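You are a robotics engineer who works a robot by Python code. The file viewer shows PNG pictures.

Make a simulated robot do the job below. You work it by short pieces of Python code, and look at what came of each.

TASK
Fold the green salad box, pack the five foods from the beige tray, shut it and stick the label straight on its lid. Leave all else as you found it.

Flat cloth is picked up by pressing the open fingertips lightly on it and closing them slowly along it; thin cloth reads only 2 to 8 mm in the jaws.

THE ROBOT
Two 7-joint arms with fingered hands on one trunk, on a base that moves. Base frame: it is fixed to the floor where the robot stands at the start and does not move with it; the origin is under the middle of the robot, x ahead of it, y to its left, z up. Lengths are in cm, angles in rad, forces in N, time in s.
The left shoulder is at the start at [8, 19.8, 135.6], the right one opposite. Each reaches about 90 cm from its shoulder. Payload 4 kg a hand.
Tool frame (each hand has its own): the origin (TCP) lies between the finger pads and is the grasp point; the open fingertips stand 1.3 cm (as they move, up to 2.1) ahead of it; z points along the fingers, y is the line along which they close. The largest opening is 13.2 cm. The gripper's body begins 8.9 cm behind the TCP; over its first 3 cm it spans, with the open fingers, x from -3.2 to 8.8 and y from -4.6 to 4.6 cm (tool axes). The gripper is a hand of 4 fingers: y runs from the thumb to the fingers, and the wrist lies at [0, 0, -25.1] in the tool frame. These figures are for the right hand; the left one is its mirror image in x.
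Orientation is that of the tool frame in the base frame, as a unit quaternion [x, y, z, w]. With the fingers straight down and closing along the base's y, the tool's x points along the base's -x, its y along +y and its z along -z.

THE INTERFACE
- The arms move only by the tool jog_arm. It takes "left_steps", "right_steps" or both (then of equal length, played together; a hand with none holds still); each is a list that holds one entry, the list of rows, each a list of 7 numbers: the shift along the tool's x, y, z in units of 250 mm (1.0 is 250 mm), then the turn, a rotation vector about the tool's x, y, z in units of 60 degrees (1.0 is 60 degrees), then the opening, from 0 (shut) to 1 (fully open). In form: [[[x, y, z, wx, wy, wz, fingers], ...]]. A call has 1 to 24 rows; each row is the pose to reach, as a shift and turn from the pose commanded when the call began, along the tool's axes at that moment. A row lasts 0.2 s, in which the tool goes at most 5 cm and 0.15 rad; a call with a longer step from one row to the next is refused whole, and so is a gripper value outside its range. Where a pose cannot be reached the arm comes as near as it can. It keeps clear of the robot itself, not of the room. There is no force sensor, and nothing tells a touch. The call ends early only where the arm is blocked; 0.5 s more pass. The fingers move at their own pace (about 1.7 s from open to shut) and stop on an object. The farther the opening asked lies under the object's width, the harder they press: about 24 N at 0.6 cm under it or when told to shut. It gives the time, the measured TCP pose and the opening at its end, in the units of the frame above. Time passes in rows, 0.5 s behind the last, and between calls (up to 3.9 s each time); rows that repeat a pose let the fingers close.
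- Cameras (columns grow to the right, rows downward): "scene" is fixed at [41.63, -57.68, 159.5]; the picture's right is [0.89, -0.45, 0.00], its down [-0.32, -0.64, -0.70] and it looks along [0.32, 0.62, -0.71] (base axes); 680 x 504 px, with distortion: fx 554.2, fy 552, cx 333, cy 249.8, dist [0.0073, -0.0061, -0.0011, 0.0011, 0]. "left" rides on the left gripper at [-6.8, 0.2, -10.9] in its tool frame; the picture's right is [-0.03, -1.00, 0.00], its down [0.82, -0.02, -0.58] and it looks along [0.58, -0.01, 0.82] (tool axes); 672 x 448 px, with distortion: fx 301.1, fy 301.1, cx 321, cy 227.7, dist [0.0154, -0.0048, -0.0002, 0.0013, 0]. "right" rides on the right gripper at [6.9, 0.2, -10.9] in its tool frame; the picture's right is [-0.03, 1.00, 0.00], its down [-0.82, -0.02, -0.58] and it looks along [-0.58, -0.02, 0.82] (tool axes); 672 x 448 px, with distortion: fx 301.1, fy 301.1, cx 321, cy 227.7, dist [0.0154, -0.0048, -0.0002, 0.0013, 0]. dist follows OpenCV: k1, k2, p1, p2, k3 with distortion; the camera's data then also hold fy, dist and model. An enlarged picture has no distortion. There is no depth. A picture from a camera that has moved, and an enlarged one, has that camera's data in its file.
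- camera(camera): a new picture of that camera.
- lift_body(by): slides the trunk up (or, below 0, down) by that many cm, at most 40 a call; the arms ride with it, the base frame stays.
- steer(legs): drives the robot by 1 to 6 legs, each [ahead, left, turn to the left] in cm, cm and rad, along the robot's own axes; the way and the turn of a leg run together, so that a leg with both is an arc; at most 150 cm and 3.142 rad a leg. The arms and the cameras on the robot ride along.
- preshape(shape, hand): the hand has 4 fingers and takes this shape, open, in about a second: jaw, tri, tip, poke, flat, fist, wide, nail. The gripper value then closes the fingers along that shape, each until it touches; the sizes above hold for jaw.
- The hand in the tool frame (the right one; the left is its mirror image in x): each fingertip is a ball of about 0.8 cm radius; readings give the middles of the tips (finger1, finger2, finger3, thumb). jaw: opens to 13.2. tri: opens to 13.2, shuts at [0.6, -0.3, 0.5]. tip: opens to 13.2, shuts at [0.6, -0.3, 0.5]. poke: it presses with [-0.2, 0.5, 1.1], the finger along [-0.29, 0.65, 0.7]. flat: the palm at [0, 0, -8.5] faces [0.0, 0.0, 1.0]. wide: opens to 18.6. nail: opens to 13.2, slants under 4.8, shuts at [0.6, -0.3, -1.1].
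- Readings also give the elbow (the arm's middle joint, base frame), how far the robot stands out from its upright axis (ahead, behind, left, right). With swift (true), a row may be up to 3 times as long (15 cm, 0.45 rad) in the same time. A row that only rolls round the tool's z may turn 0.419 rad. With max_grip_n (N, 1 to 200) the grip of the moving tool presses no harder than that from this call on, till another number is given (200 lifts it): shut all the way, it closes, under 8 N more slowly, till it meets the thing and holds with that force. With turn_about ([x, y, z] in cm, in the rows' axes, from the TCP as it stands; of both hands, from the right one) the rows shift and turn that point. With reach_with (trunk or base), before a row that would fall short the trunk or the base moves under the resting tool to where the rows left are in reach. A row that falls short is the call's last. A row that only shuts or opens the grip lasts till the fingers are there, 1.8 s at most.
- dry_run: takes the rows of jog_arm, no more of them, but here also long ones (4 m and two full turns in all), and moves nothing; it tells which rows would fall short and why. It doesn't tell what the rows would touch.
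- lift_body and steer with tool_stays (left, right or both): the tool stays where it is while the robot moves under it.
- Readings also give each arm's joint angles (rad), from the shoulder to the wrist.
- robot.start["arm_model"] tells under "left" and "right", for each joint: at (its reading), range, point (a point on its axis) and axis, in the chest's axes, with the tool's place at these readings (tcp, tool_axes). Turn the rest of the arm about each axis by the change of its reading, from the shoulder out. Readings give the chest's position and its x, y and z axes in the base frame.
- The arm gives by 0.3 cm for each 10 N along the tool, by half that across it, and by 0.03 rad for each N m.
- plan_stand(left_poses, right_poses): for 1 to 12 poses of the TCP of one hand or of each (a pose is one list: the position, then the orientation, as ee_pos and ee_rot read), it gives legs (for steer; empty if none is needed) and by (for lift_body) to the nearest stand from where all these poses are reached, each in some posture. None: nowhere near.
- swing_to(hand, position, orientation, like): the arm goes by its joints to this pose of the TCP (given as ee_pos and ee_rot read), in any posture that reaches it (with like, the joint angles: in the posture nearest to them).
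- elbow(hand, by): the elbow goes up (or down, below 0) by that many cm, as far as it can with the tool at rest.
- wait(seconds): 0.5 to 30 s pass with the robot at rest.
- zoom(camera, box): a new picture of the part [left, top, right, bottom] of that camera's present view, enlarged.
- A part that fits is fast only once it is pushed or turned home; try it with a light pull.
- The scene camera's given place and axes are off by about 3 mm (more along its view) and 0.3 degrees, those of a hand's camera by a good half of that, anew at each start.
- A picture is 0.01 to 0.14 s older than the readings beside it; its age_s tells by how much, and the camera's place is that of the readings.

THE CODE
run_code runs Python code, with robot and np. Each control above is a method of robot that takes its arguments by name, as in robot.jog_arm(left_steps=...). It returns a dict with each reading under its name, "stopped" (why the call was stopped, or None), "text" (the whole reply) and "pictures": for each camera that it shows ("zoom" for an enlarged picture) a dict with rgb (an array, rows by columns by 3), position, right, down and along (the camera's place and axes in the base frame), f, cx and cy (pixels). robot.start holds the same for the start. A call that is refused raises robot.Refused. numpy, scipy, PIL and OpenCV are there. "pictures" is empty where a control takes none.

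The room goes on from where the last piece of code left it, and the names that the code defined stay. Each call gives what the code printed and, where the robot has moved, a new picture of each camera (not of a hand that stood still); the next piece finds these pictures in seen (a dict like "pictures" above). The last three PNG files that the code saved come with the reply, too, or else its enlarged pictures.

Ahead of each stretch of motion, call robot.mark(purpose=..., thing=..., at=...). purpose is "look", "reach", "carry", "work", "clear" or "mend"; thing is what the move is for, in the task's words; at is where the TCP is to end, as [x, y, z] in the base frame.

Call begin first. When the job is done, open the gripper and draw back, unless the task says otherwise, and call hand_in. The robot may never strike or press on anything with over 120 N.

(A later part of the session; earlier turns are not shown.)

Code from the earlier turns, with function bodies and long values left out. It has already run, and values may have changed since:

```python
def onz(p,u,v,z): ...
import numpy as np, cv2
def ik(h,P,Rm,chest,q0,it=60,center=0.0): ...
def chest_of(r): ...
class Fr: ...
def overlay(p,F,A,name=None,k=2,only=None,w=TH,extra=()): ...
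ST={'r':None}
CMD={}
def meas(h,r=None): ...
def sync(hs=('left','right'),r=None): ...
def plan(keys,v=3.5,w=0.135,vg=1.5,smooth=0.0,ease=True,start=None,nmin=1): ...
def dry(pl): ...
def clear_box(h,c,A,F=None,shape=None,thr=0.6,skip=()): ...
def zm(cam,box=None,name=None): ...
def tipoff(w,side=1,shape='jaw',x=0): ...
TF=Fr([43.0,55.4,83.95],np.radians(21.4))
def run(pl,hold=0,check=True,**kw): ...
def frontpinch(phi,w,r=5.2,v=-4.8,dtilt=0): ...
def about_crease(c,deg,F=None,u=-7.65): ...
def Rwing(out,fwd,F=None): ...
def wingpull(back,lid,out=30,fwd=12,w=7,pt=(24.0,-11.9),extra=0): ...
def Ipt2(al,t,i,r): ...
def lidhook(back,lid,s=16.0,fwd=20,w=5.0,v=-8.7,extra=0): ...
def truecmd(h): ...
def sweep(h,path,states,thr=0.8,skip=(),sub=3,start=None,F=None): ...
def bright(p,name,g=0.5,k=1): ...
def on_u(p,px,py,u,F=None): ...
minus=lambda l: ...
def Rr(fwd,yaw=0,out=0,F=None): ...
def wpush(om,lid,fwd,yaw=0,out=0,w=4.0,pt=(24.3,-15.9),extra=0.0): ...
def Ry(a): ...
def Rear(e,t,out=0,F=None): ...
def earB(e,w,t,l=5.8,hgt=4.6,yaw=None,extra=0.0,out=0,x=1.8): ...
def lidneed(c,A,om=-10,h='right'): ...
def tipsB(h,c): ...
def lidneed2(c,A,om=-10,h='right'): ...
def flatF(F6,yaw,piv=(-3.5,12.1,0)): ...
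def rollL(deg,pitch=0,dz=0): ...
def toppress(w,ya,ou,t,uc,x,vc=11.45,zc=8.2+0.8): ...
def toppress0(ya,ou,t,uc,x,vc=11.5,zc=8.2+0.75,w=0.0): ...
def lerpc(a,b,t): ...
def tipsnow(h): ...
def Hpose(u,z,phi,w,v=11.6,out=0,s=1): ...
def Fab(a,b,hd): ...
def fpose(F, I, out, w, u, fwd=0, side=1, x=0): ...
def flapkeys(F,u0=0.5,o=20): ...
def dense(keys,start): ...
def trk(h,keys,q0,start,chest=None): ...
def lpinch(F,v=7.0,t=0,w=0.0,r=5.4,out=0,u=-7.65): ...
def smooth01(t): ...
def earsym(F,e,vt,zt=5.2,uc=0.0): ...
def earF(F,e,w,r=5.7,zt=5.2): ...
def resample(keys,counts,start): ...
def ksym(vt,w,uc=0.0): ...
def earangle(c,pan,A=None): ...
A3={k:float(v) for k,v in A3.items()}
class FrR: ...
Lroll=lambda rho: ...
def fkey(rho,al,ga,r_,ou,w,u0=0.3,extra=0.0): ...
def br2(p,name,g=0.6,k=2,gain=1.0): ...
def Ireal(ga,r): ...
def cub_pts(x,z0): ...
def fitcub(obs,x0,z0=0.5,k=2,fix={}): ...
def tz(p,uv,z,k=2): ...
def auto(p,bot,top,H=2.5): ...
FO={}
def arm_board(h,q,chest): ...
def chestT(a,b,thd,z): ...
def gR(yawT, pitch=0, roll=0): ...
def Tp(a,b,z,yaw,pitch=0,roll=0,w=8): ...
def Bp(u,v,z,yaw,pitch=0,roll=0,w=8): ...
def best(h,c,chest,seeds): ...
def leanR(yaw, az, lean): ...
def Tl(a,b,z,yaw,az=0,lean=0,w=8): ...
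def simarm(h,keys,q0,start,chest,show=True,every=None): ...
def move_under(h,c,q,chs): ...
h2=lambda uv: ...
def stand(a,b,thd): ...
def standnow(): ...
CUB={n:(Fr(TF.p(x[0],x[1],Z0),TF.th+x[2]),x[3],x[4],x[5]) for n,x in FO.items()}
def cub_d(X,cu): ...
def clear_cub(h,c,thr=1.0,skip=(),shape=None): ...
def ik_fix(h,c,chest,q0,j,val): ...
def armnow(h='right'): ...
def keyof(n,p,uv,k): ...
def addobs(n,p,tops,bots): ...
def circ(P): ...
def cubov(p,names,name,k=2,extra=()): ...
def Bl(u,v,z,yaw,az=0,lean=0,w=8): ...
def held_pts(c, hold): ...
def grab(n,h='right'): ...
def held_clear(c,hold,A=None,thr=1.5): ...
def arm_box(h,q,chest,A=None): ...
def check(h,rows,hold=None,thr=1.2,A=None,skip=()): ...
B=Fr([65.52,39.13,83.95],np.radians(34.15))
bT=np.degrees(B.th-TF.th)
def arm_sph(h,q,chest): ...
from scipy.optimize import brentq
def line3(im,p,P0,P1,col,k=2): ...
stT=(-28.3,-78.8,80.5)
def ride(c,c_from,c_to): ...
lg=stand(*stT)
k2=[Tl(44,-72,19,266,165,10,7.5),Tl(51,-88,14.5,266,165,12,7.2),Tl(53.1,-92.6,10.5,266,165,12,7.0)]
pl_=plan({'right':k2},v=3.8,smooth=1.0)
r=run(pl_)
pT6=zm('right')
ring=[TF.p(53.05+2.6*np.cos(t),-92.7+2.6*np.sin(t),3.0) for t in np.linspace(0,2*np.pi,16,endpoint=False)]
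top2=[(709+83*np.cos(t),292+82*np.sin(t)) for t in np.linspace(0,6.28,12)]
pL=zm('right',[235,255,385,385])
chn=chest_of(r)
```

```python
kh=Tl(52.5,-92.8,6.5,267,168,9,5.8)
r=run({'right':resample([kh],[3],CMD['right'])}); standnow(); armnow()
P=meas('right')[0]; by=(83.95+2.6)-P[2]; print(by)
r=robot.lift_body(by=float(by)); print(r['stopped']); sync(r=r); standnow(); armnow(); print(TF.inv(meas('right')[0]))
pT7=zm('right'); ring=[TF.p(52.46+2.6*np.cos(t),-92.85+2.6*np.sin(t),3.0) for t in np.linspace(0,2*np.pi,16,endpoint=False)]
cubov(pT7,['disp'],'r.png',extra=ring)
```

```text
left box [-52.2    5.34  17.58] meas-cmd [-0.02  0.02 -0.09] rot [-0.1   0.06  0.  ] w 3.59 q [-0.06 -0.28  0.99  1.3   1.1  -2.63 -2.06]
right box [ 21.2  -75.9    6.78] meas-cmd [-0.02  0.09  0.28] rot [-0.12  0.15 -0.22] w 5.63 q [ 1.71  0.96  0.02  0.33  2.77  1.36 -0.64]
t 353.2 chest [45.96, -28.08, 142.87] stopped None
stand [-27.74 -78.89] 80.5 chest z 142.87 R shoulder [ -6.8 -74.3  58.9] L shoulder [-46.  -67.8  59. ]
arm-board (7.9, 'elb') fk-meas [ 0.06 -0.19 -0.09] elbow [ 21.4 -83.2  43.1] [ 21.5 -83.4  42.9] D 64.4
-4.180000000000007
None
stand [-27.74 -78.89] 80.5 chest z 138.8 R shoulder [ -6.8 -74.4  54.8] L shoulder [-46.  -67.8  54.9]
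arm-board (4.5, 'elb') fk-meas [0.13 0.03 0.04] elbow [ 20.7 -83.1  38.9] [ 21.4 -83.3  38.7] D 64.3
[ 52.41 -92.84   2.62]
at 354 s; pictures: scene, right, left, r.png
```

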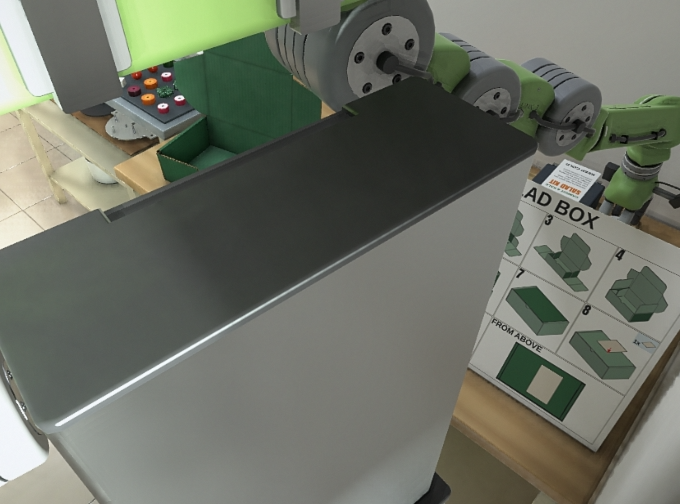

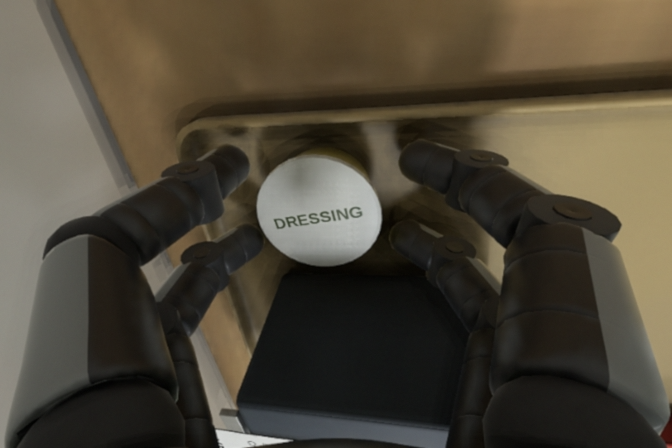

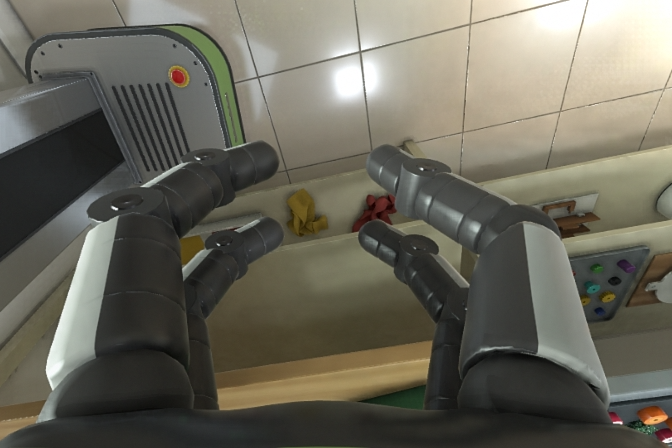

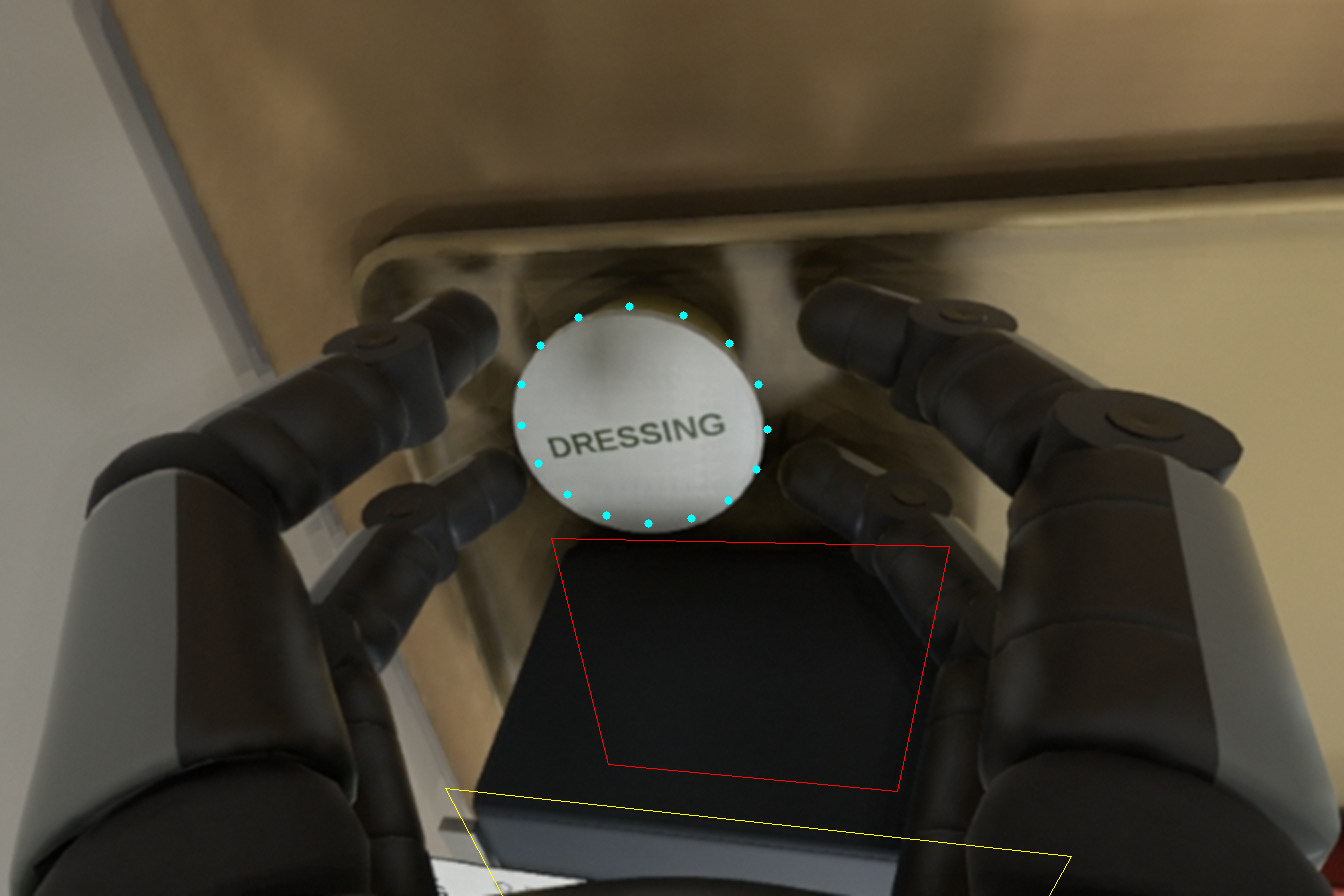

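```python
c=CMD['right']; kg=(c[0],c[1],1.5)
r=run({'right':[kg]*3},max_grip_n=10); print(r['right_fingertips'])
CUB['tub']=(Fr(TF.p(52.5,-92.75,0.6),TF.th),5.2,5.2,2.5); HT=grab('tub')
pT8=zm('right'); br2(pT8,'r.png',0.7,2,1.2)
wk=1.5
keys=[Tl(52.5,-92.8,11,267,168,9,wk),Tl(51,-88,17,267,168,9,wk),Tl(44,-72,21,268,168,9,wk),Tl(36,-57,22,272,175,9,wk)]
pl_=plan({'right':keys},v=3.5,smooth=1.0); q1=check('right',pl_['right'],HT)
```

```text
left box [-52.24   5.5   13.36] meas-cmd [ 0.02 -0.   -0.01] rot [0. 0. 0.] w 3.59 q [-0.06 -0.28  1.    1.3   1.09 -2.63 -2.07]
right box [ 21.1  -76.05   2.64] meas-cmd [-0.02 -0.03  0.02] rot [0. 0. 0.] w 3.18 q [ 1.71  0.95  0.03  0.34  2.77  1.37 -0.65]
t 356.3 chest [46.02, -28.08, 138.79] stopped None
[[1.84, 2.15, 0.32], [-1.75, 2.21, 0.4], [-1.8, -2.03, 0.38], [1.96, -2.1, 0.4]]
0 [ 52.4 -92.8   4.3] [ 1.71  0.83  0.19  0.39  2.73  1.48 -0.68]  arm-board (3.8, 'elb') cub {'rimR': (1.14, 'tip+')} held {'rimR': 0.57}
4 [ 51.  -88.2  15.8] [ 1.64  0.49  0.74  0.56  2.49  1.99 -0.84] 
8 [ 46.  -76.6  19.8] [ 1.43  0.15  1.1   0.73  2.28  2.29 -0.83] 
12 [ 40.  -64.5  21.5] [ 1.17 -0.09  1.29  0.85  2.13  2.45 -0.74] 
15 [ 36. -57.  22.] [ 0.98 -0.16  1.34  0.89  2.06  2.52 -0.64]
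at 356 s; pictures: scene, right, r.png
```

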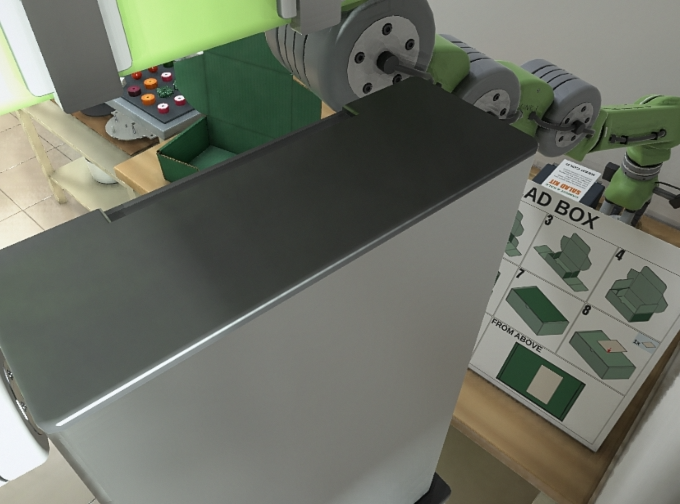

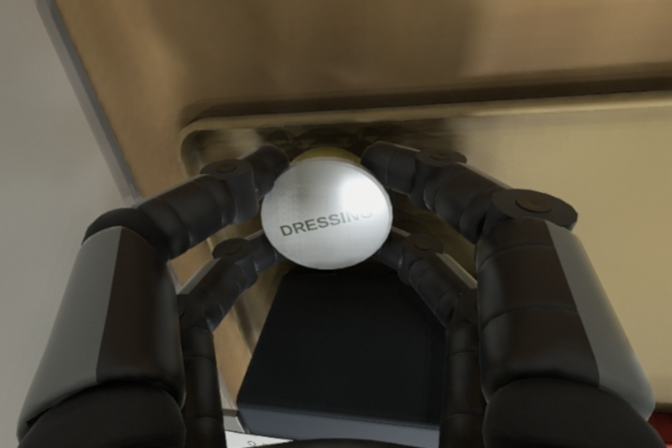

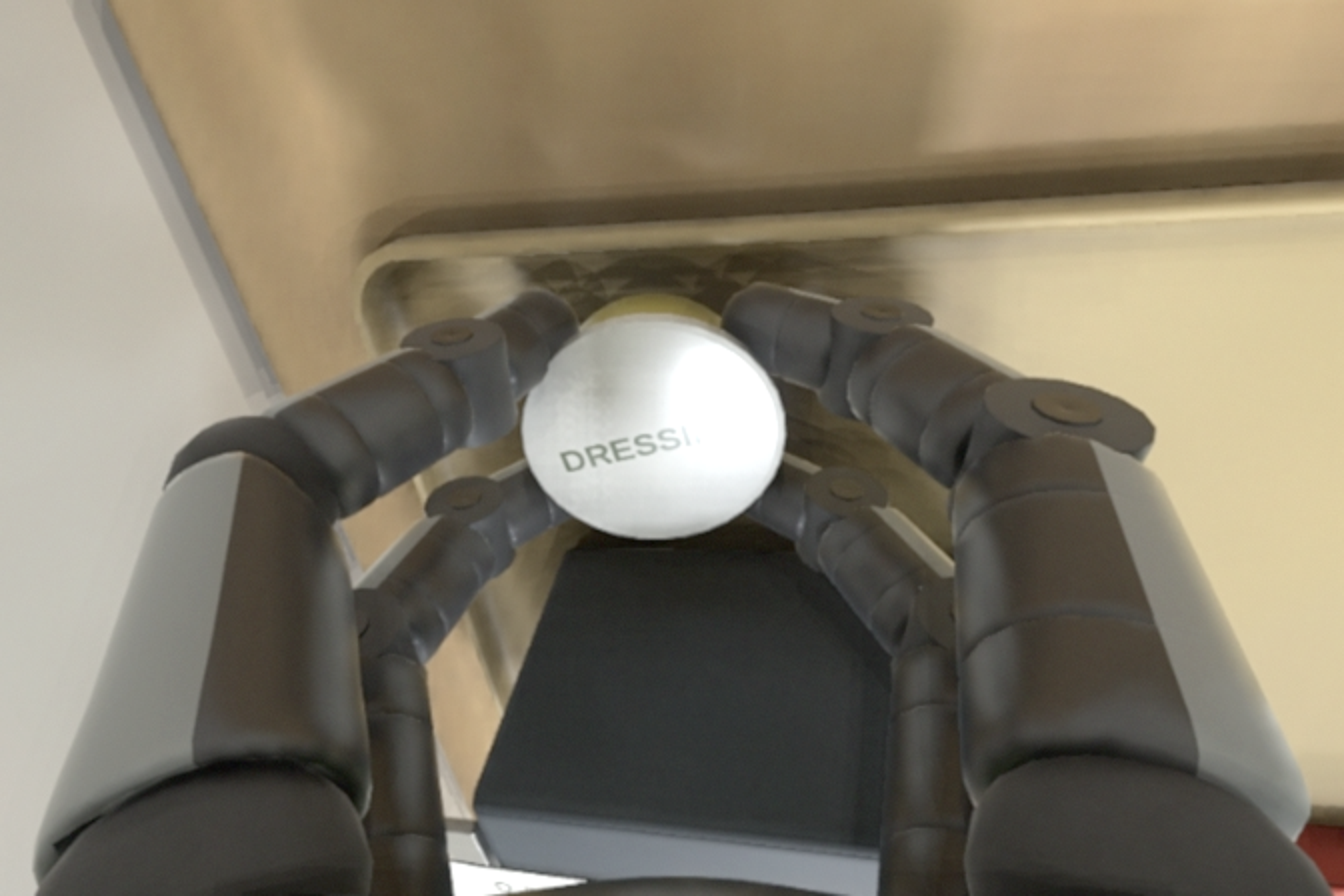

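```python
tgt=Bl(0.3,7.0,13,270,0,0,wk); tT=TF.inv(tgt[0]); print(tT)
keys=[Tl(52.5,-92.8,11,267,168,9,wk),Tl(51,-88,17,267,168,8,wk),Tl(44,-72,21,268,168,5,wk),Tl(33,-56,21,272,175,2,wk),Tl(tT[0],tT[1]-24.6,14,bT+270,0,0,wk)]
pl_=plan({'right':keys},v=3.8,smooth=1.0); q1=check('right',pl_['right'],HT); print(len(pl_['right']))
for db in (0,8,16,24.6):
    c=(keys[-1][0]+TF.R@np.array([0,db,0]),keys[-1][1],3.2); print(clear_box('right',c,A3,B,thr=3))
```

```text
[ 13.78 -16.47  13.  ]
0 [ 52.4 -92.8   4.5] [ 1.71  0.82  0.2   0.39  2.72  1.49 -0.69]  arm-board (3.8, 'elb') held {'rimR': 0.74}
4 [ 50.5 -87.   16.5] [ 1.62  0.47  0.78  0.56  2.45  2.05 -0.85] 
8 [ 44.7 -74.   20.4] [ 1.39  0.15  1.15  0.67  2.22  2.39 -0.85] 
12 [ 36.7 -61.5  21. ] [ 1.1  -0.12  1.37  0.76  2.07  2.58 -0.77] 
16 [ 26.6 -51.   18.7] [ 0.79 -0.33  1.41  0.93  2.03  2.64 -0.58] 
20 [ 15.2 -42.2  14.5] [ 0.43 -0.35  1.23  1.09  2.08  2.59 -0.29] 
21 [ 13.8 -41.1  14. ] [ 0.39 -0.34  1.2   1.1   2.09  2.58 -0.25] 
22
{}
{}
{}
{}
at 356 s; pictures: none, as the robot has not moved
```

```python
robot.mark(purpose='carry',thing='dressing tub',at=[float(x) for x in B.p(0.3,7,2.3)])
r=run(pl_); print(r['right_gripper_width'])
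assert r['stopped'] is None and r['right_gripper_width']>2.5
lg=stand(-28.0,-54.3,80.5); print(lg)
r=robot.steer(legs=[lg]); print(r['stopped']); sync(r=r); standnow(); print(B.inv(meas('right')[0]))
pr=zm('right'); overlay(pr,Fr([B.o[0],B.o[1],84.35],B.th),A3,'r.png')
```

```text
left box [-52.34   5.38  13.14] meas-cmd [-0.08 -0.12 -0.23] rot [-0.12 -0.2  -0.  ] w 3.59 q [-0.06 -0.27  0.97  1.33  1.1  -2.64 -2.05]
right box [ -5.46 -16.91  14.17] meas-cmd [-0.33  0.08  0.17] rot [ 0.26 -0.25  0.16] w 3.18 q [ 0.39 -0.36  1.21  1.11  2.11  2.56 -0.24]
t 361.7 chest [45.71, -27.94, 138.95] stopped None
3.18
[24.208818568986587, 4.3116477514514795, -0.0005094922177781847]
None
stand [-28.38 -53.44] 80.4 chest z 138.97 R shoulder [ -7.1 -48.7  55. ] L shoulder [-46.3 -42.1  55. ]
[ 0.15  7.72 13.96]
at 364 s; pictures: scene, right, left, r.png
```

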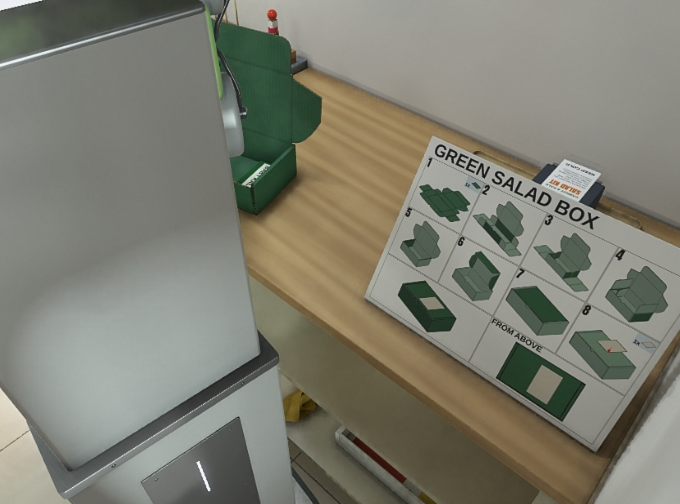

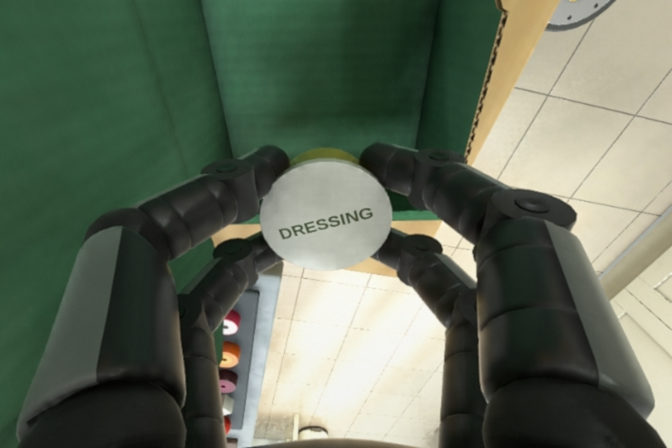

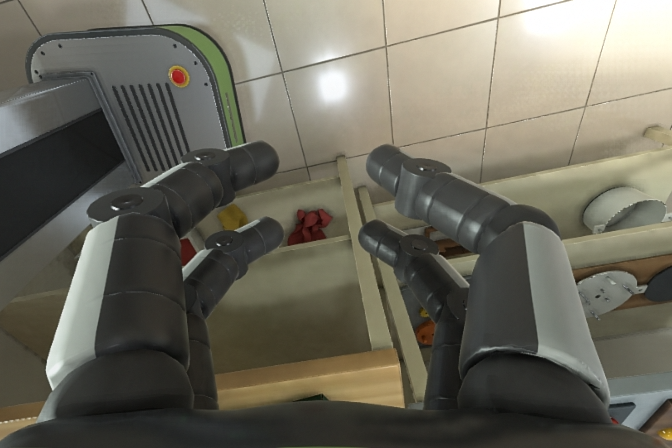

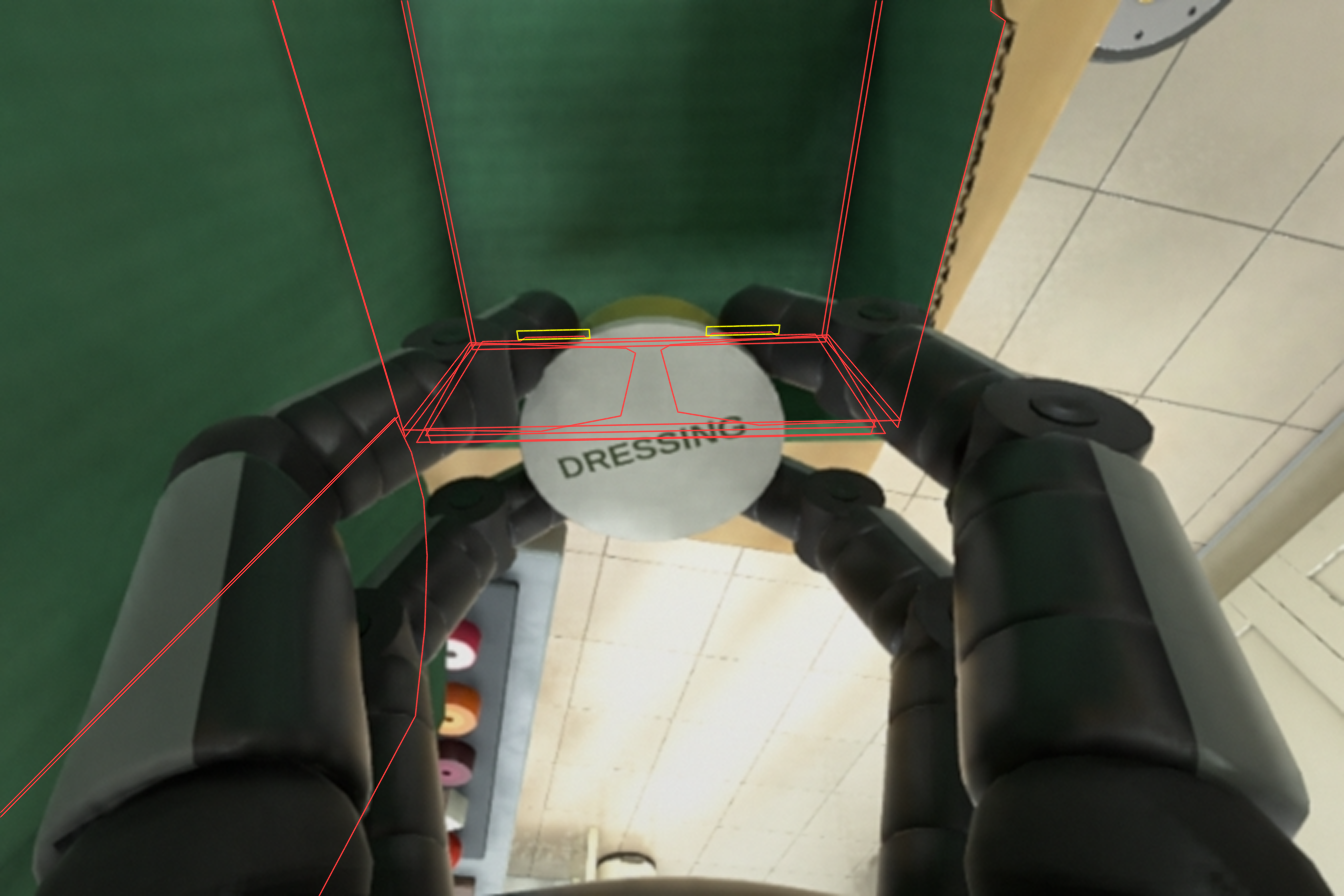

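```python
pk=Bl(0.2,7.3,2.25,270,0,0,wk); po=(pk[0],pk[1],5.5)
rows=resample([Bl(0.2,7.3,9,270,0,0,wk),Bl(0.2,7.3,3.2,270,0,0,wk),pk],[2,2,2],CMD['right'])+[po]*2
check('right',rows,thr=0.6)
r=run({'right':rows})
pr=zm('right'); br2(pr,'r0.png',0.7,2,1.2)
CUB['tub']=(Fr(B.p(0.2,7.3,0.45),B.th),5.2,5.2,2.5)
keys=[Bl(0.2,7.3,11.5,270,0,0,5.5),Bl(0,-6,15,262,0,0,7),Tl(19,-44,16.5,250,0,0,9),Tl(37,-56,15,215,180,3,11.5),Tl(48.0,-66.3,9,199,199,3,12.2)]
pl_=plan({'right':keys},v=4.0,smooth=1.0); print(len(pl_['right'])); q1=check('right',pl_['right'],skip=('tub',))
simarm('right',[Tl(48.2,-66.4,2.1,199,199,3,12.2)],q1,keys[-1],chest_of(r))
```

```text
0 [ 13.5 -16.   11.5] [ 0.4  -0.33  1.11  1.15  2.17  2.48 -0.19] 
4 [ 13.6 -16.2   2.7] [ 0.4  -0.24  0.8   1.18  2.39  2.16  0.03] 
7 [ 13.6 -16.2   2.2] [ 0.4  -0.24  0.79  1.18  2.4   2.14  0.04] 
left box [-46.77  30.31  13.21] meas-cmd [0.   0.04 0.07] rot [0.16 0.04 0.  ] w 3.59 q [-0.06 -0.27  0.97  1.33  1.1  -2.64 -2.05]
right box [0.07 7.32 2.45] meas-cmd [-0.13  0.02  0.2 ] rot [-0.1  -0.05  0.16] w 5.43 q [ 0.4  -0.24  0.8   1.18  2.39  2.15  0.04]
t 367.2 chest [36.43, -4.42, 138.82] stopped None
21
0 [ 13.6 -16.2   4.1] [ 0.4  -0.26  0.85  1.19  2.35  2.22 -0.  ] 
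4 [ 15.2 -23.7  13.5] [ 0.56 -0.58  1.26  1.29  2.08  2.59 -0.35] 
8 [ 18.1 -38.3  15.9] [ 1.   -0.92  1.43  1.49  2.03  2.65 -0.52] 
12 [ 26.8 -49.2  15.8] [ 1.42 -0.63  1.37  1.26  2.06  2.62 -0.48] 
16 [ 38.9 -57.9  13.8] [ 1.6   0.01  0.94  0.99  2.23  2.42 -0.11] 
20 [ 48.  -66.3   9. ] [1.72 0.63 0.37 0.65 2.53 1.96 0.28] 
   [ 48.2 -66.4   2.1] D 63.3 [1.72 0.8  0.09 0.54 2.68 1.65 0.42] err 0.00 0.000 arm-board min (4.4, 'elb') end 4.4 hand (13.3, 'cam')
at 367 s; pictures: scene, right, r0.png
```

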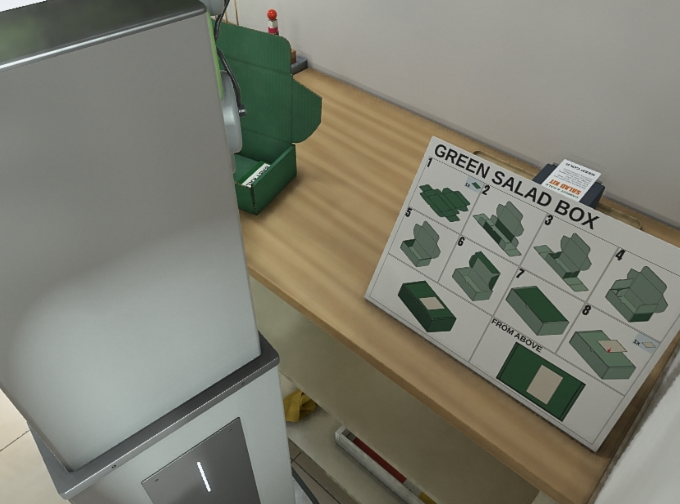

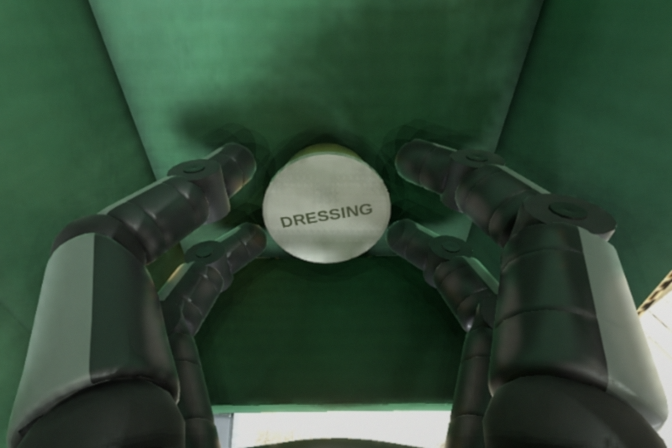

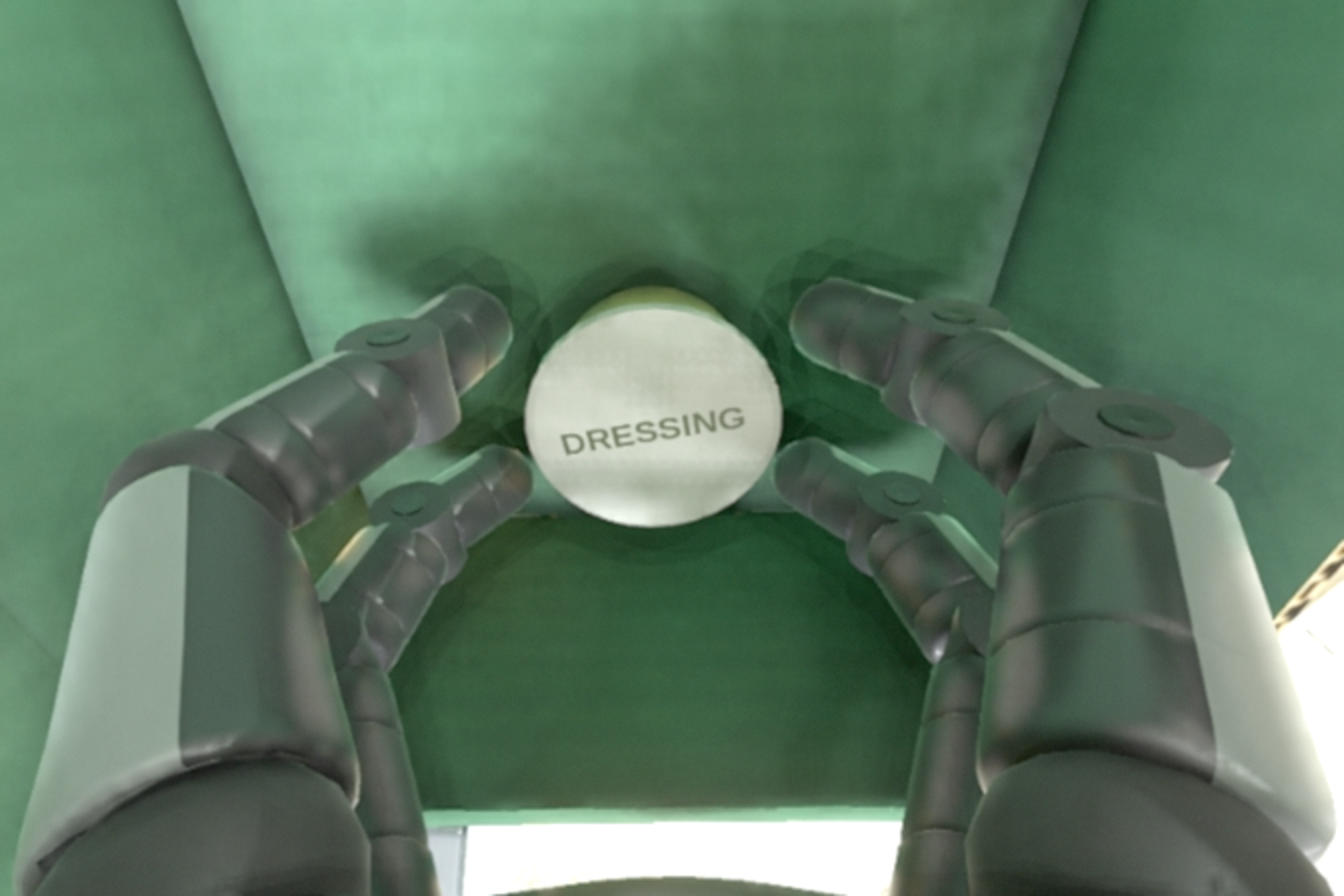

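```python
print([np.round(x,2) for x in [ik('right',*Tl(a,b,z,yw,az,ln)[:2],chest_of(r),np.array([1.0,-0.5,1.3,1.2,2.0,2.6,-0.4]))[0] for a,b,z,yw,az,ln in [(19,-36,12,265,40,10),(20,-43,11,255,10,14),(27,-50,11,240,0,8),(20,-43,11,255,10,8)]]])
keys=[Bl(0.2,7.3,10.8,270,0,0,5.5),Bl(0.6,-6,12,264,60,6,6.5),Tl(19.5,-42,11.5,255,15,13,8),Tl(28,-51,11,235,0,6,10),Tl(40,-59,10.5,210,180,1,11.5),Tl(48.0,-66.3,8.5,199,199,3,12.2)]
pl_=plan({'right':keys},v=4.0,smooth=0.8); print(len(pl_['right'])); q1=check('right',pl_['right'],skip=('tub',),thr=1.5)
q=np.array(r['right_joint angles']);Q=[]
for c in pl_['right']: q,e,er=ik('right',c[0],c[1],chest_of(r),q); Q.append(q)
Q=np.array(Q); print(Q.min(0),Q.max(0)); print(dry(pl_))
```

```text
[array([ 0.91, -0.7 ,  1.43,  1.12,  1.94,  2.72, -0.6 ]), array([ 1.2 , -0.71,  1.47,  1.03,  1.96,  2.75, -0.72]), array([ 1.43, -0.47,  1.29,  1.02,  2.05,  2.62, -0.59]), array([ 1.19, -0.76,  1.37,  1.25,  2.05,  2.64, -0.62])]
20
0 [ 13.6 -16.2   4.1] [ 0.4  -0.26  0.85  1.19  2.35  2.22 -0.  ]  box {'lid': (1.38, 'prox-'), 'topL': (1.18, 'mid+'), 'inL': (1.18, 'mid+')}
4 [ 15.8 -24.6  11.6] [ 0.57 -0.54  1.24  1.21  2.05  2.59 -0.38] 
7 [ 18.3 -35.8  11.7] [ 0.91 -0.73  1.41  1.17  1.98  2.69 -0.58]  box {'wingR': (1.2, 'prox-')}
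8 [ 19.2 -39.5  11.6] [ 1.06 -0.74  1.46  1.11  1.97  2.72 -0.63]  box {'wingR': (0.81, 'prox-')}
12 [ 28.6 -51.1  11. ] [ 1.46 -0.4   1.21  1.06  2.08  2.59 -0.49] 
16 [ 41.  -60.   10.1] [1.63 0.18 0.73 0.93 2.32 2.29 0.01] 
19 [ 48.  -66.3   8.5] [1.72 0.64 0.35 0.65 2.54 1.95 0.29]  cub {'disp': (1.33, 'tip-')}
[ 0.4  -0.74  0.35  0.65  1.96  1.95 -0.66] [1.72 0.64 1.46 1.21 2.54 2.73 0.29]
every row is in reach
right fingertips at the last pose, as now bent (base frame): [[108.0, 12.6, 91.8], [110.8, 14.9, 92.0], [115.3, 9.5, 92.0], [112.5, 7.2, 91.8]]
at 367 s; pictures: scene
```

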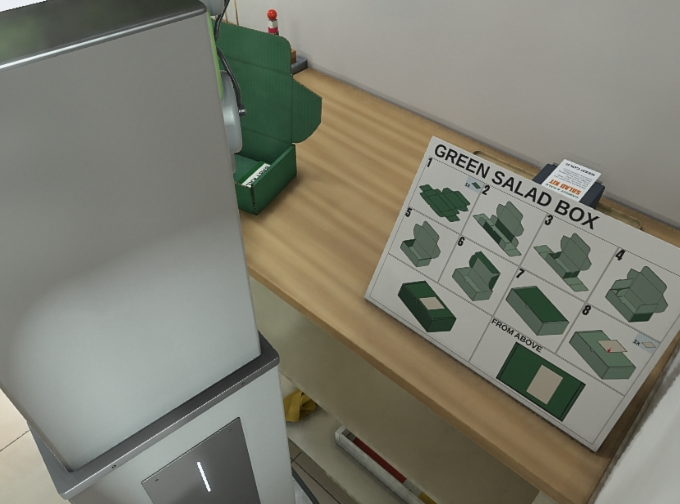

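```python
pl=zm('left'); x,y,hd=ST['r']['robot x, y, heading']; RB=Fr([x,y,0],hd)
pl2=zm('left',[0,0,240,260]); br2(pl2,'l.png',0.7,2,1.1)
ps=zm('scene'); 
for z in (22,26,30,34):
    print(z,[np.round(RB.inv(onz(pl,u,v,z))[:2],1).tolist() for u,v in [(92,73),(40,70),(138,176),(214,85),(100,33),(27,60)]])
```

```text
22 [[-7.8, 14.0], [-20.0, 15.3], [-7.8, -14.2], [21.6, 9.7], [-1.9, 22.1], [-21.8, 17.5]]
26 [[-5.2, 14.5], [-16.9, 15.7], [-5.2, -12.5], [22.8, 10.4], [0.4, 22.2], [-18.6, 17.8]]
30 [[-2.7, 14.9], [-13.8, 16.1], [-2.7, -10.7], [24.0, 11.0], [2.7, 22.3], [-15.4, 18.1]]
34 [[-0.1, 15.4], [-10.6, 16.5], [-0.1, -8.9], [25.2, 11.7], [4.9, 22.4], [-12.2, 18.4]]
at 367 s; pictures: l.png
```

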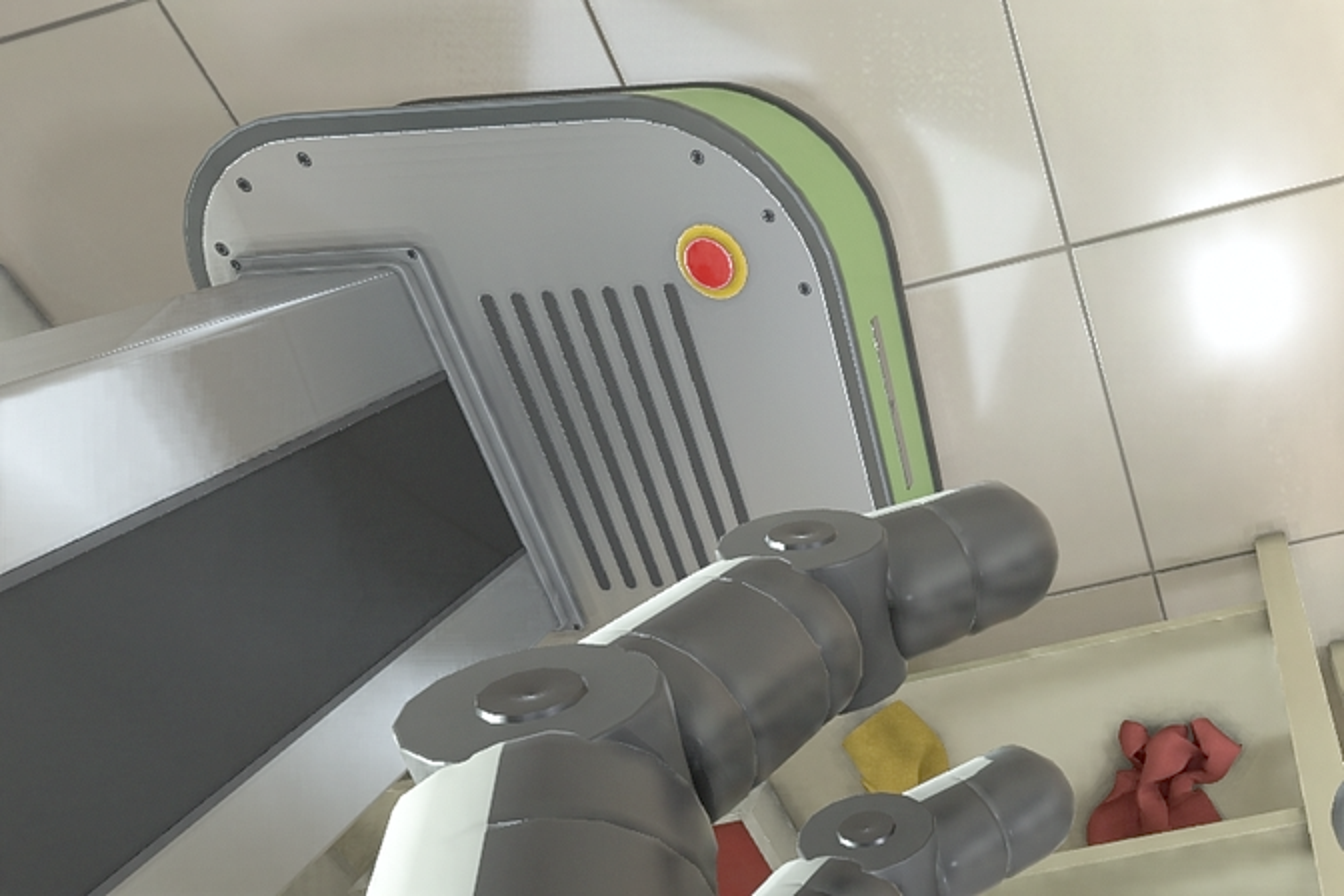

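```python
robot.mark(purpose='clear',thing='dressing tub',at=[float(x) for x in B.p(0.2,7.3,11.5)])
r=run({'right':resample([Bl(0.2,7.3,11.5,270,0,0,5.5)],[3],CMD['right'])})
robot.mark(purpose='reach',thing='grated carrot',at=[float(x) for x in TF.p(48.2,-66.4,2.3)])
lg=stand(-32.4,-52.3,74); print(lg)
r=robot.steer(legs=[lg]); print(r['stopped']); sync(r=r); standnow(); print(B.inv(meas('right')[0]))
keys=[Bl(0.3,-6,12.5,250,60,4,6.5),Tl(20,-42,12,230,15,8,8),Tl(28,-51,11,215,0,2,10),Tl(40,-59,10.5,204,199,6,11.5),Tl(48.0,-66.3,8.5,199,199,10,12.2)]
pl_=plan({'right':keys},v=4.0,smooth=0.8); print(len(pl_['right'])); q1=check('right',pl_['right'],skip=('tub',),thr=1.5)
def qrange(h,rows):
    q=np.array(ST['r'][h+'_joint angles']);Q=[]
    for c in rows: q,e,er=ik(h,c[0],c[1],chest_of(ST['r']),q); Q.append(q)
    Q=np.array(Q); print('q min',Q.min(0),'max',Q.max(0))
qrange('right',pl_['right'])
for ln in (8,10,12): simarm('right',[Tl(48.2,-66.4,2.3,199,199,ln,12.2)],q1,keys[-1],chest_of(r))
```

```text
left box [-46.79  30.3   13.21] meas-cmd [-0.02  0.03  0.07] rot [-0.1   0.06 -0.  ] w 3.59 q [-0.06 -0.27  0.97  1.33  1.1  -2.64 -2.05]
right box [-0.01  7.38 11.64] meas-cmd [-0.21  0.08  0.14] rot [ 0.11 -0.2   0.06] w 5.48 q [ 0.4  -0.33  1.09  1.17  2.15  2.5  -0.2 ]
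t 368.2 chest [36.41, -4.44, 138.82] stopped None
[0.22783588651127218, 4.16792890172269, -0.11095589359740976]
None
stand [-31.85 -52.22] 74.2 chest z 138.93 R shoulder [-11.2 -50.   55. ] L shoulder [-49.3 -39.1  54.9]
[-1.16  3.96 11.72]
18
0 [ 13.7 -21.5  11.9] [ 0.43 -0.36  1.12  1.17  2.13  2.53 -0.22] 
4 [ 18.  -34.4  12.3] [ 0.79 -0.53  1.27  1.18  2.    2.67 -0.27] 
8 [ 23.4 -45.8  11.6] [ 1.17 -0.43  1.18  1.15  2.02  2.66 -0.19] 
12 [ 34.9 -55.6  10.7] [1.43 0.03 0.79 1.07 2.29 2.36 0.06] 
16 [ 46.6 -65.    8.8] [1.59 0.63 0.32 0.71 2.65 1.85 0.35] 
17 [ 48.  -66.3   8.5] [1.6  0.74 0.23 0.62 2.71 1.75 0.38]  cub {'disp': (1.35, 'tip-')}
q min [ 0.43 -0.54  0.23  0.62  1.97  1.75 -0.28] max [1.6  0.74 1.29 1.18 2.71 2.72 0.38]
   [ 48.2 -66.4   2.3] D 65.0 [ 1.59  1.1  -0.24  0.43  2.84  1.38  0.52] err 0.19 0.009 arm-board min (3.8, 'elb') end 4.5 hand (12.4, 'cam')
   [ 48.2 -66.4   2.3] D 64.4 [ 1.6   0.98 -0.09  0.42  2.86  1.4   0.49] err 0.00 0.000 arm-board min (3.5, 'elb') end 3.6 hand (12.1, 'cam')
   [ 48.2 -66.4   2.3] D 63.9 [ 1.61  0.89 -0.04  0.53  2.86  1.45  0.47] err 0.00 0.000 arm-board min (2.4, 'elb') end 2.4 hand (11.7, 'cam')
at 370 s; pictures: scene, right, left
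```

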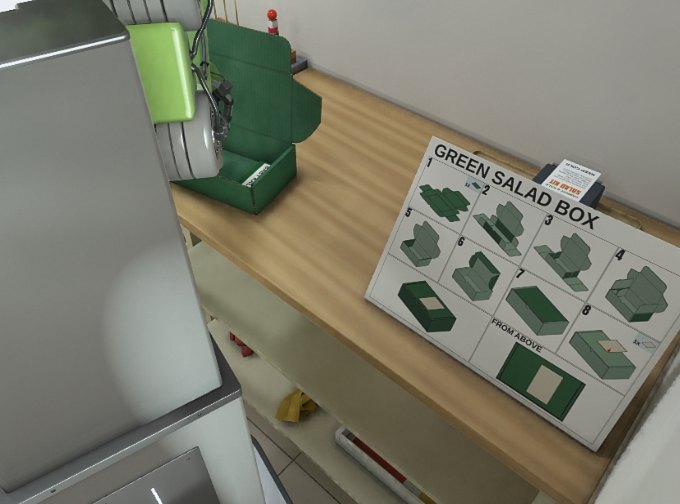

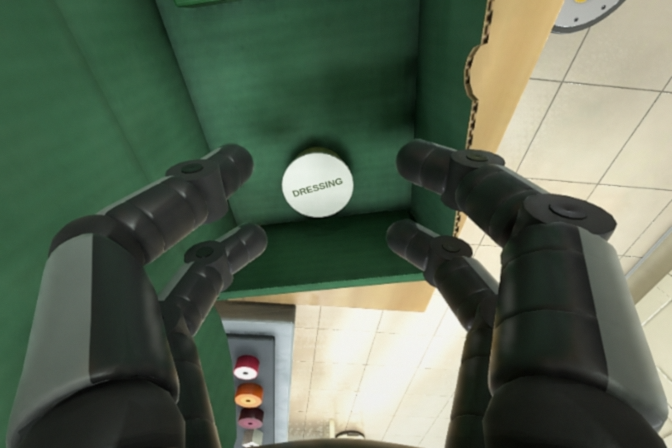

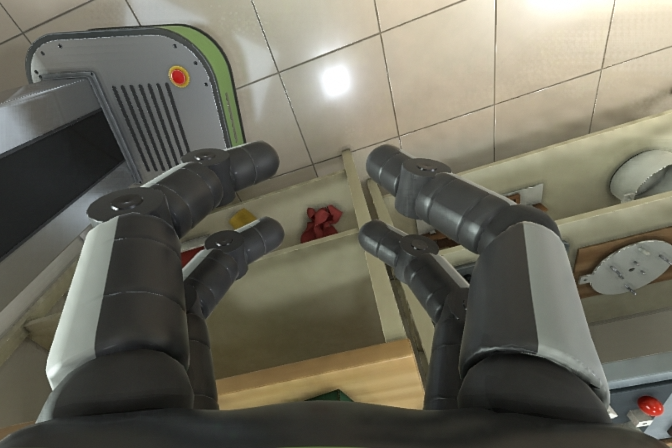

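```python
keys=[Bl(0.3,-6,12.5,250,60,4,6.5),Tl(20,-42,12,230,15,8,8),Tl(28,-51,11,215,0,2,10),Tl(40,-59,10.5,204,199,4,11.5),Tl(47.8,-66.0,8.5,199,195,6,12.2)]
pl_=plan({'right':keys},v=4.0,smooth=0.8)
r=run(pl_); standnow(); armnow()
pT9=zm('right'); cubov(pT9,['carrot','walnuts','disp'],'r.png')
```

```text
left box [-44.86  31.64  13.46] meas-cmd [ 0.18 -0.17  0.23] rot [0.16 0.03 0.  ] w 3.59 q [-0.06 -0.23  0.89  1.38  1.13 -2.67 -2.03]
right box [ 22.81 -49.08   8.23] meas-cmd [ 0.26 -0.26 -0.27] rot [0.07 0.13 0.25] w 12.18 q [1.58 0.81 0.22 0.49 2.67 1.72 0.41]
t 374.4 chest [32.33, -4.89, 139.42] stopped None
stand [-31.84 -52.21] 74.2 chest z 139.42 R shoulder [-10.7 -50.2  55.4] L shoulder [-48.9 -39.2  55.5]
arm-board (5.7, 'elb') fk-meas [-0.07  0.04 -0.03] elbow [ 16.3 -58.1  38.4] [ 16.5 -58.3  38.4] D 62.8
at 374 s; pictures: scene, right, left, r.png
```

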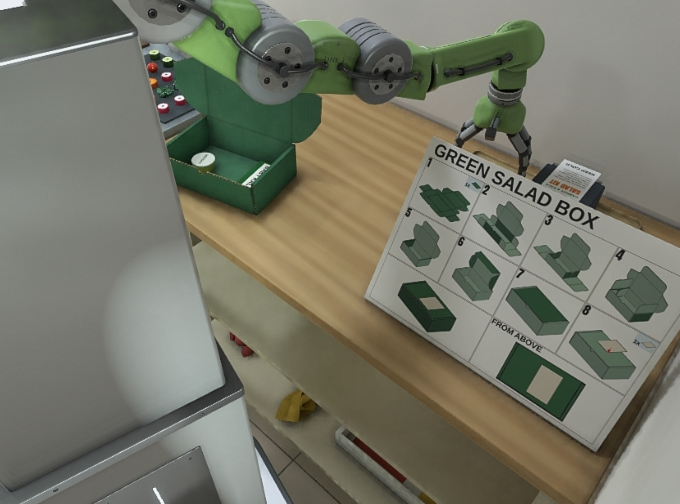

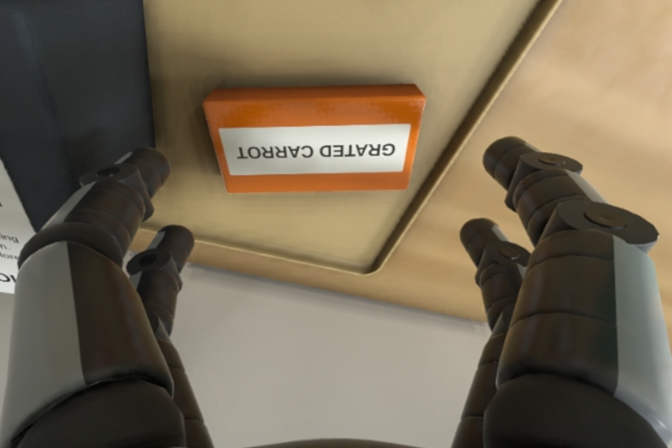

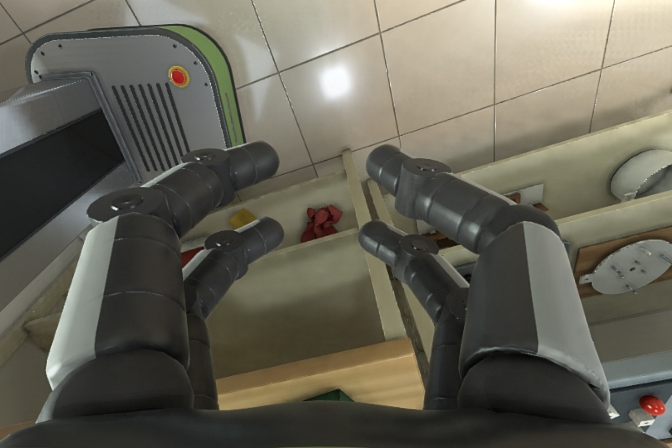

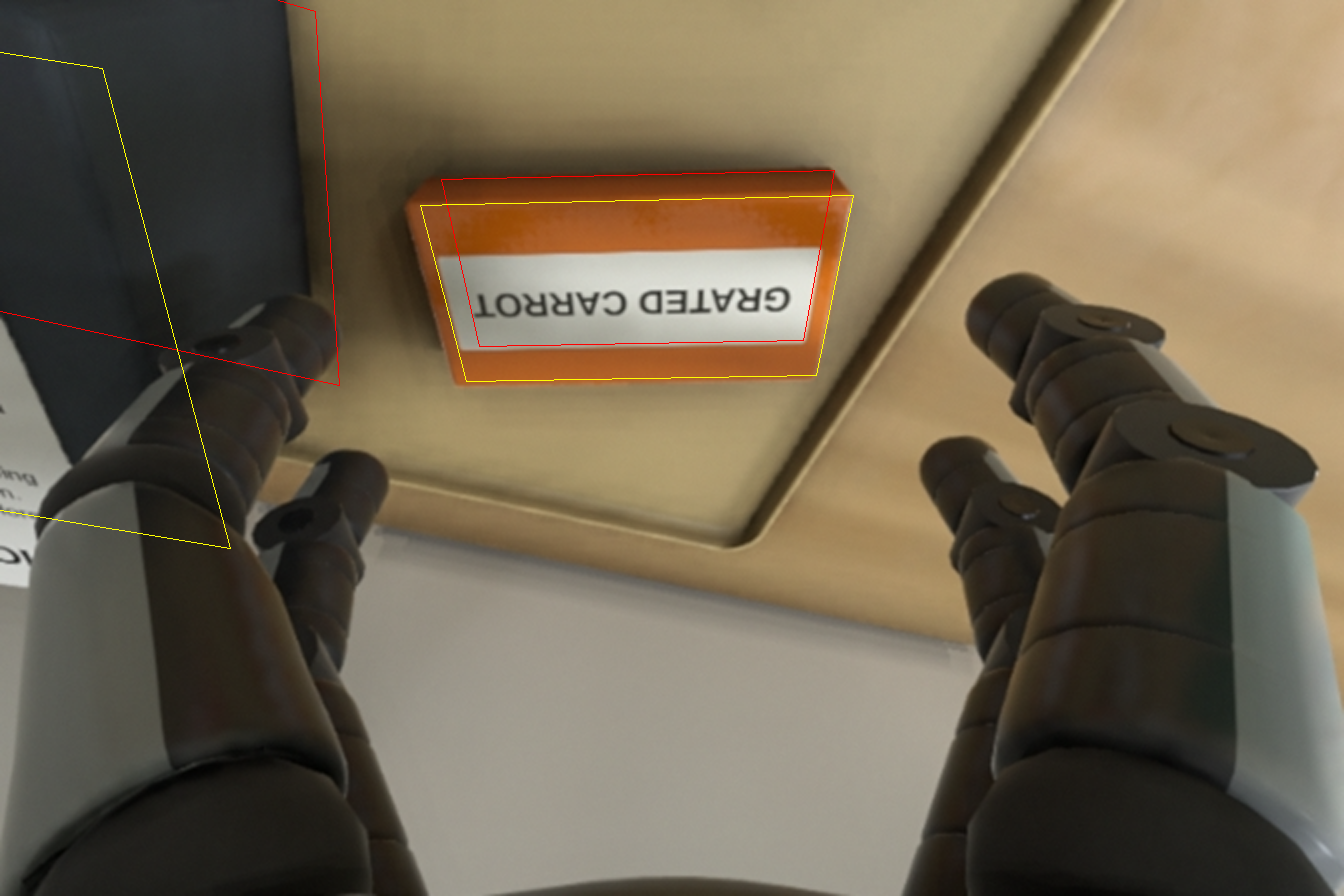

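```python
Z0=0.65
O=addobs('carrot',pT9,[(405,207),(851,196),(817,377),(455,386)],[(428,180),(833,170)])
FO['carrot']=fitcub(O,FO['carrot'],z0=Z0,fix={5:2.1}); x=FO['carrot']; CUB['carrot']=(Fr(TF.p(x[0],x[1],Z0),TF.th+x[2]),*x[3:])
print('rim foot',np.round(tz(pT9,(1075,0),0.65),2),np.round(tz(pT9,(880,305),0.65),2),'rim top',np.round(tz(pT9,(1112,0),1.6),2),np.round(tz(pT9,(905,310),1.6),2),'disp',np.round(tz(pT9,(300,150),0.65),2))
yw=np.degrees(x[2])+270
for w in (11.8,12.1):
    c=Tl(x[0]+0.05,x[1],2.35,yw,195,6,w); print(np.round(TF.inv([c[0]+c[1]@tipoff(w,s,'jaw',xx) for s in(1,-1) for xx in(1.8,-1.8)]),2).tolist(),clear_cub('right',c,1.5))
chn=chest_of(r); W=c[0]-25.1*c[1][:,2]
dz=brentq(lambda dz:np.linalg.norm(W-(chn[0]+np.array([0,0,dz])+chn[1]@np.array([7.84,-19.85,0])))-64.2,-25,8); print(dz)
c3=(chn[0]+np.array([0,0,dz]),chn[1]); q,e,er=ik('right',c[0],c[1],c3,np.array(r['right_joint angles'])); print(q,e,arm_board('right',q,c3))
```

```text
a,b 48.22 -66.65 yaw -70.9  L,W,H 11.16 5.38 2.10 res [0.01 0.04 0.04 0.03 0.03 0.02]
rim foot [ 38.91 -58.78   0.65] [ 46.97 -58.8    0.65] rim top [ 38.76 -58.55   1.6 ] [ 46.55 -58.53   1.6 ] disp [ 47.76 -76.13   0.65]
[[44.43, -60.89, 1.61], [47.81, -59.72, 1.99], [48.82, -73.55, 1.72], [52.2, -72.38, 2.09]] {'carrot': (0.17, 'dist+'), 'disp': (1.09, 'mid-'), 'rimL': (-0.12, 'tip+')}
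[[44.38, -60.75, 1.61], [47.76, -59.58, 1.99], [48.87, -73.69, 1.72], [52.25, -72.52, 2.09]] {'carrot': (0.29, 'dist+'), 'disp': (0.99, 'mid-'), 'rimL': (-0.24, 'tip+')}
-2.7398736883635744
[1.59 0.96 0.03 0.39 2.75 1.53 0.48] 0.00320891091531559 (3.6, 'elb')
at 374 s; pictures: none, as the robot has not moved
```

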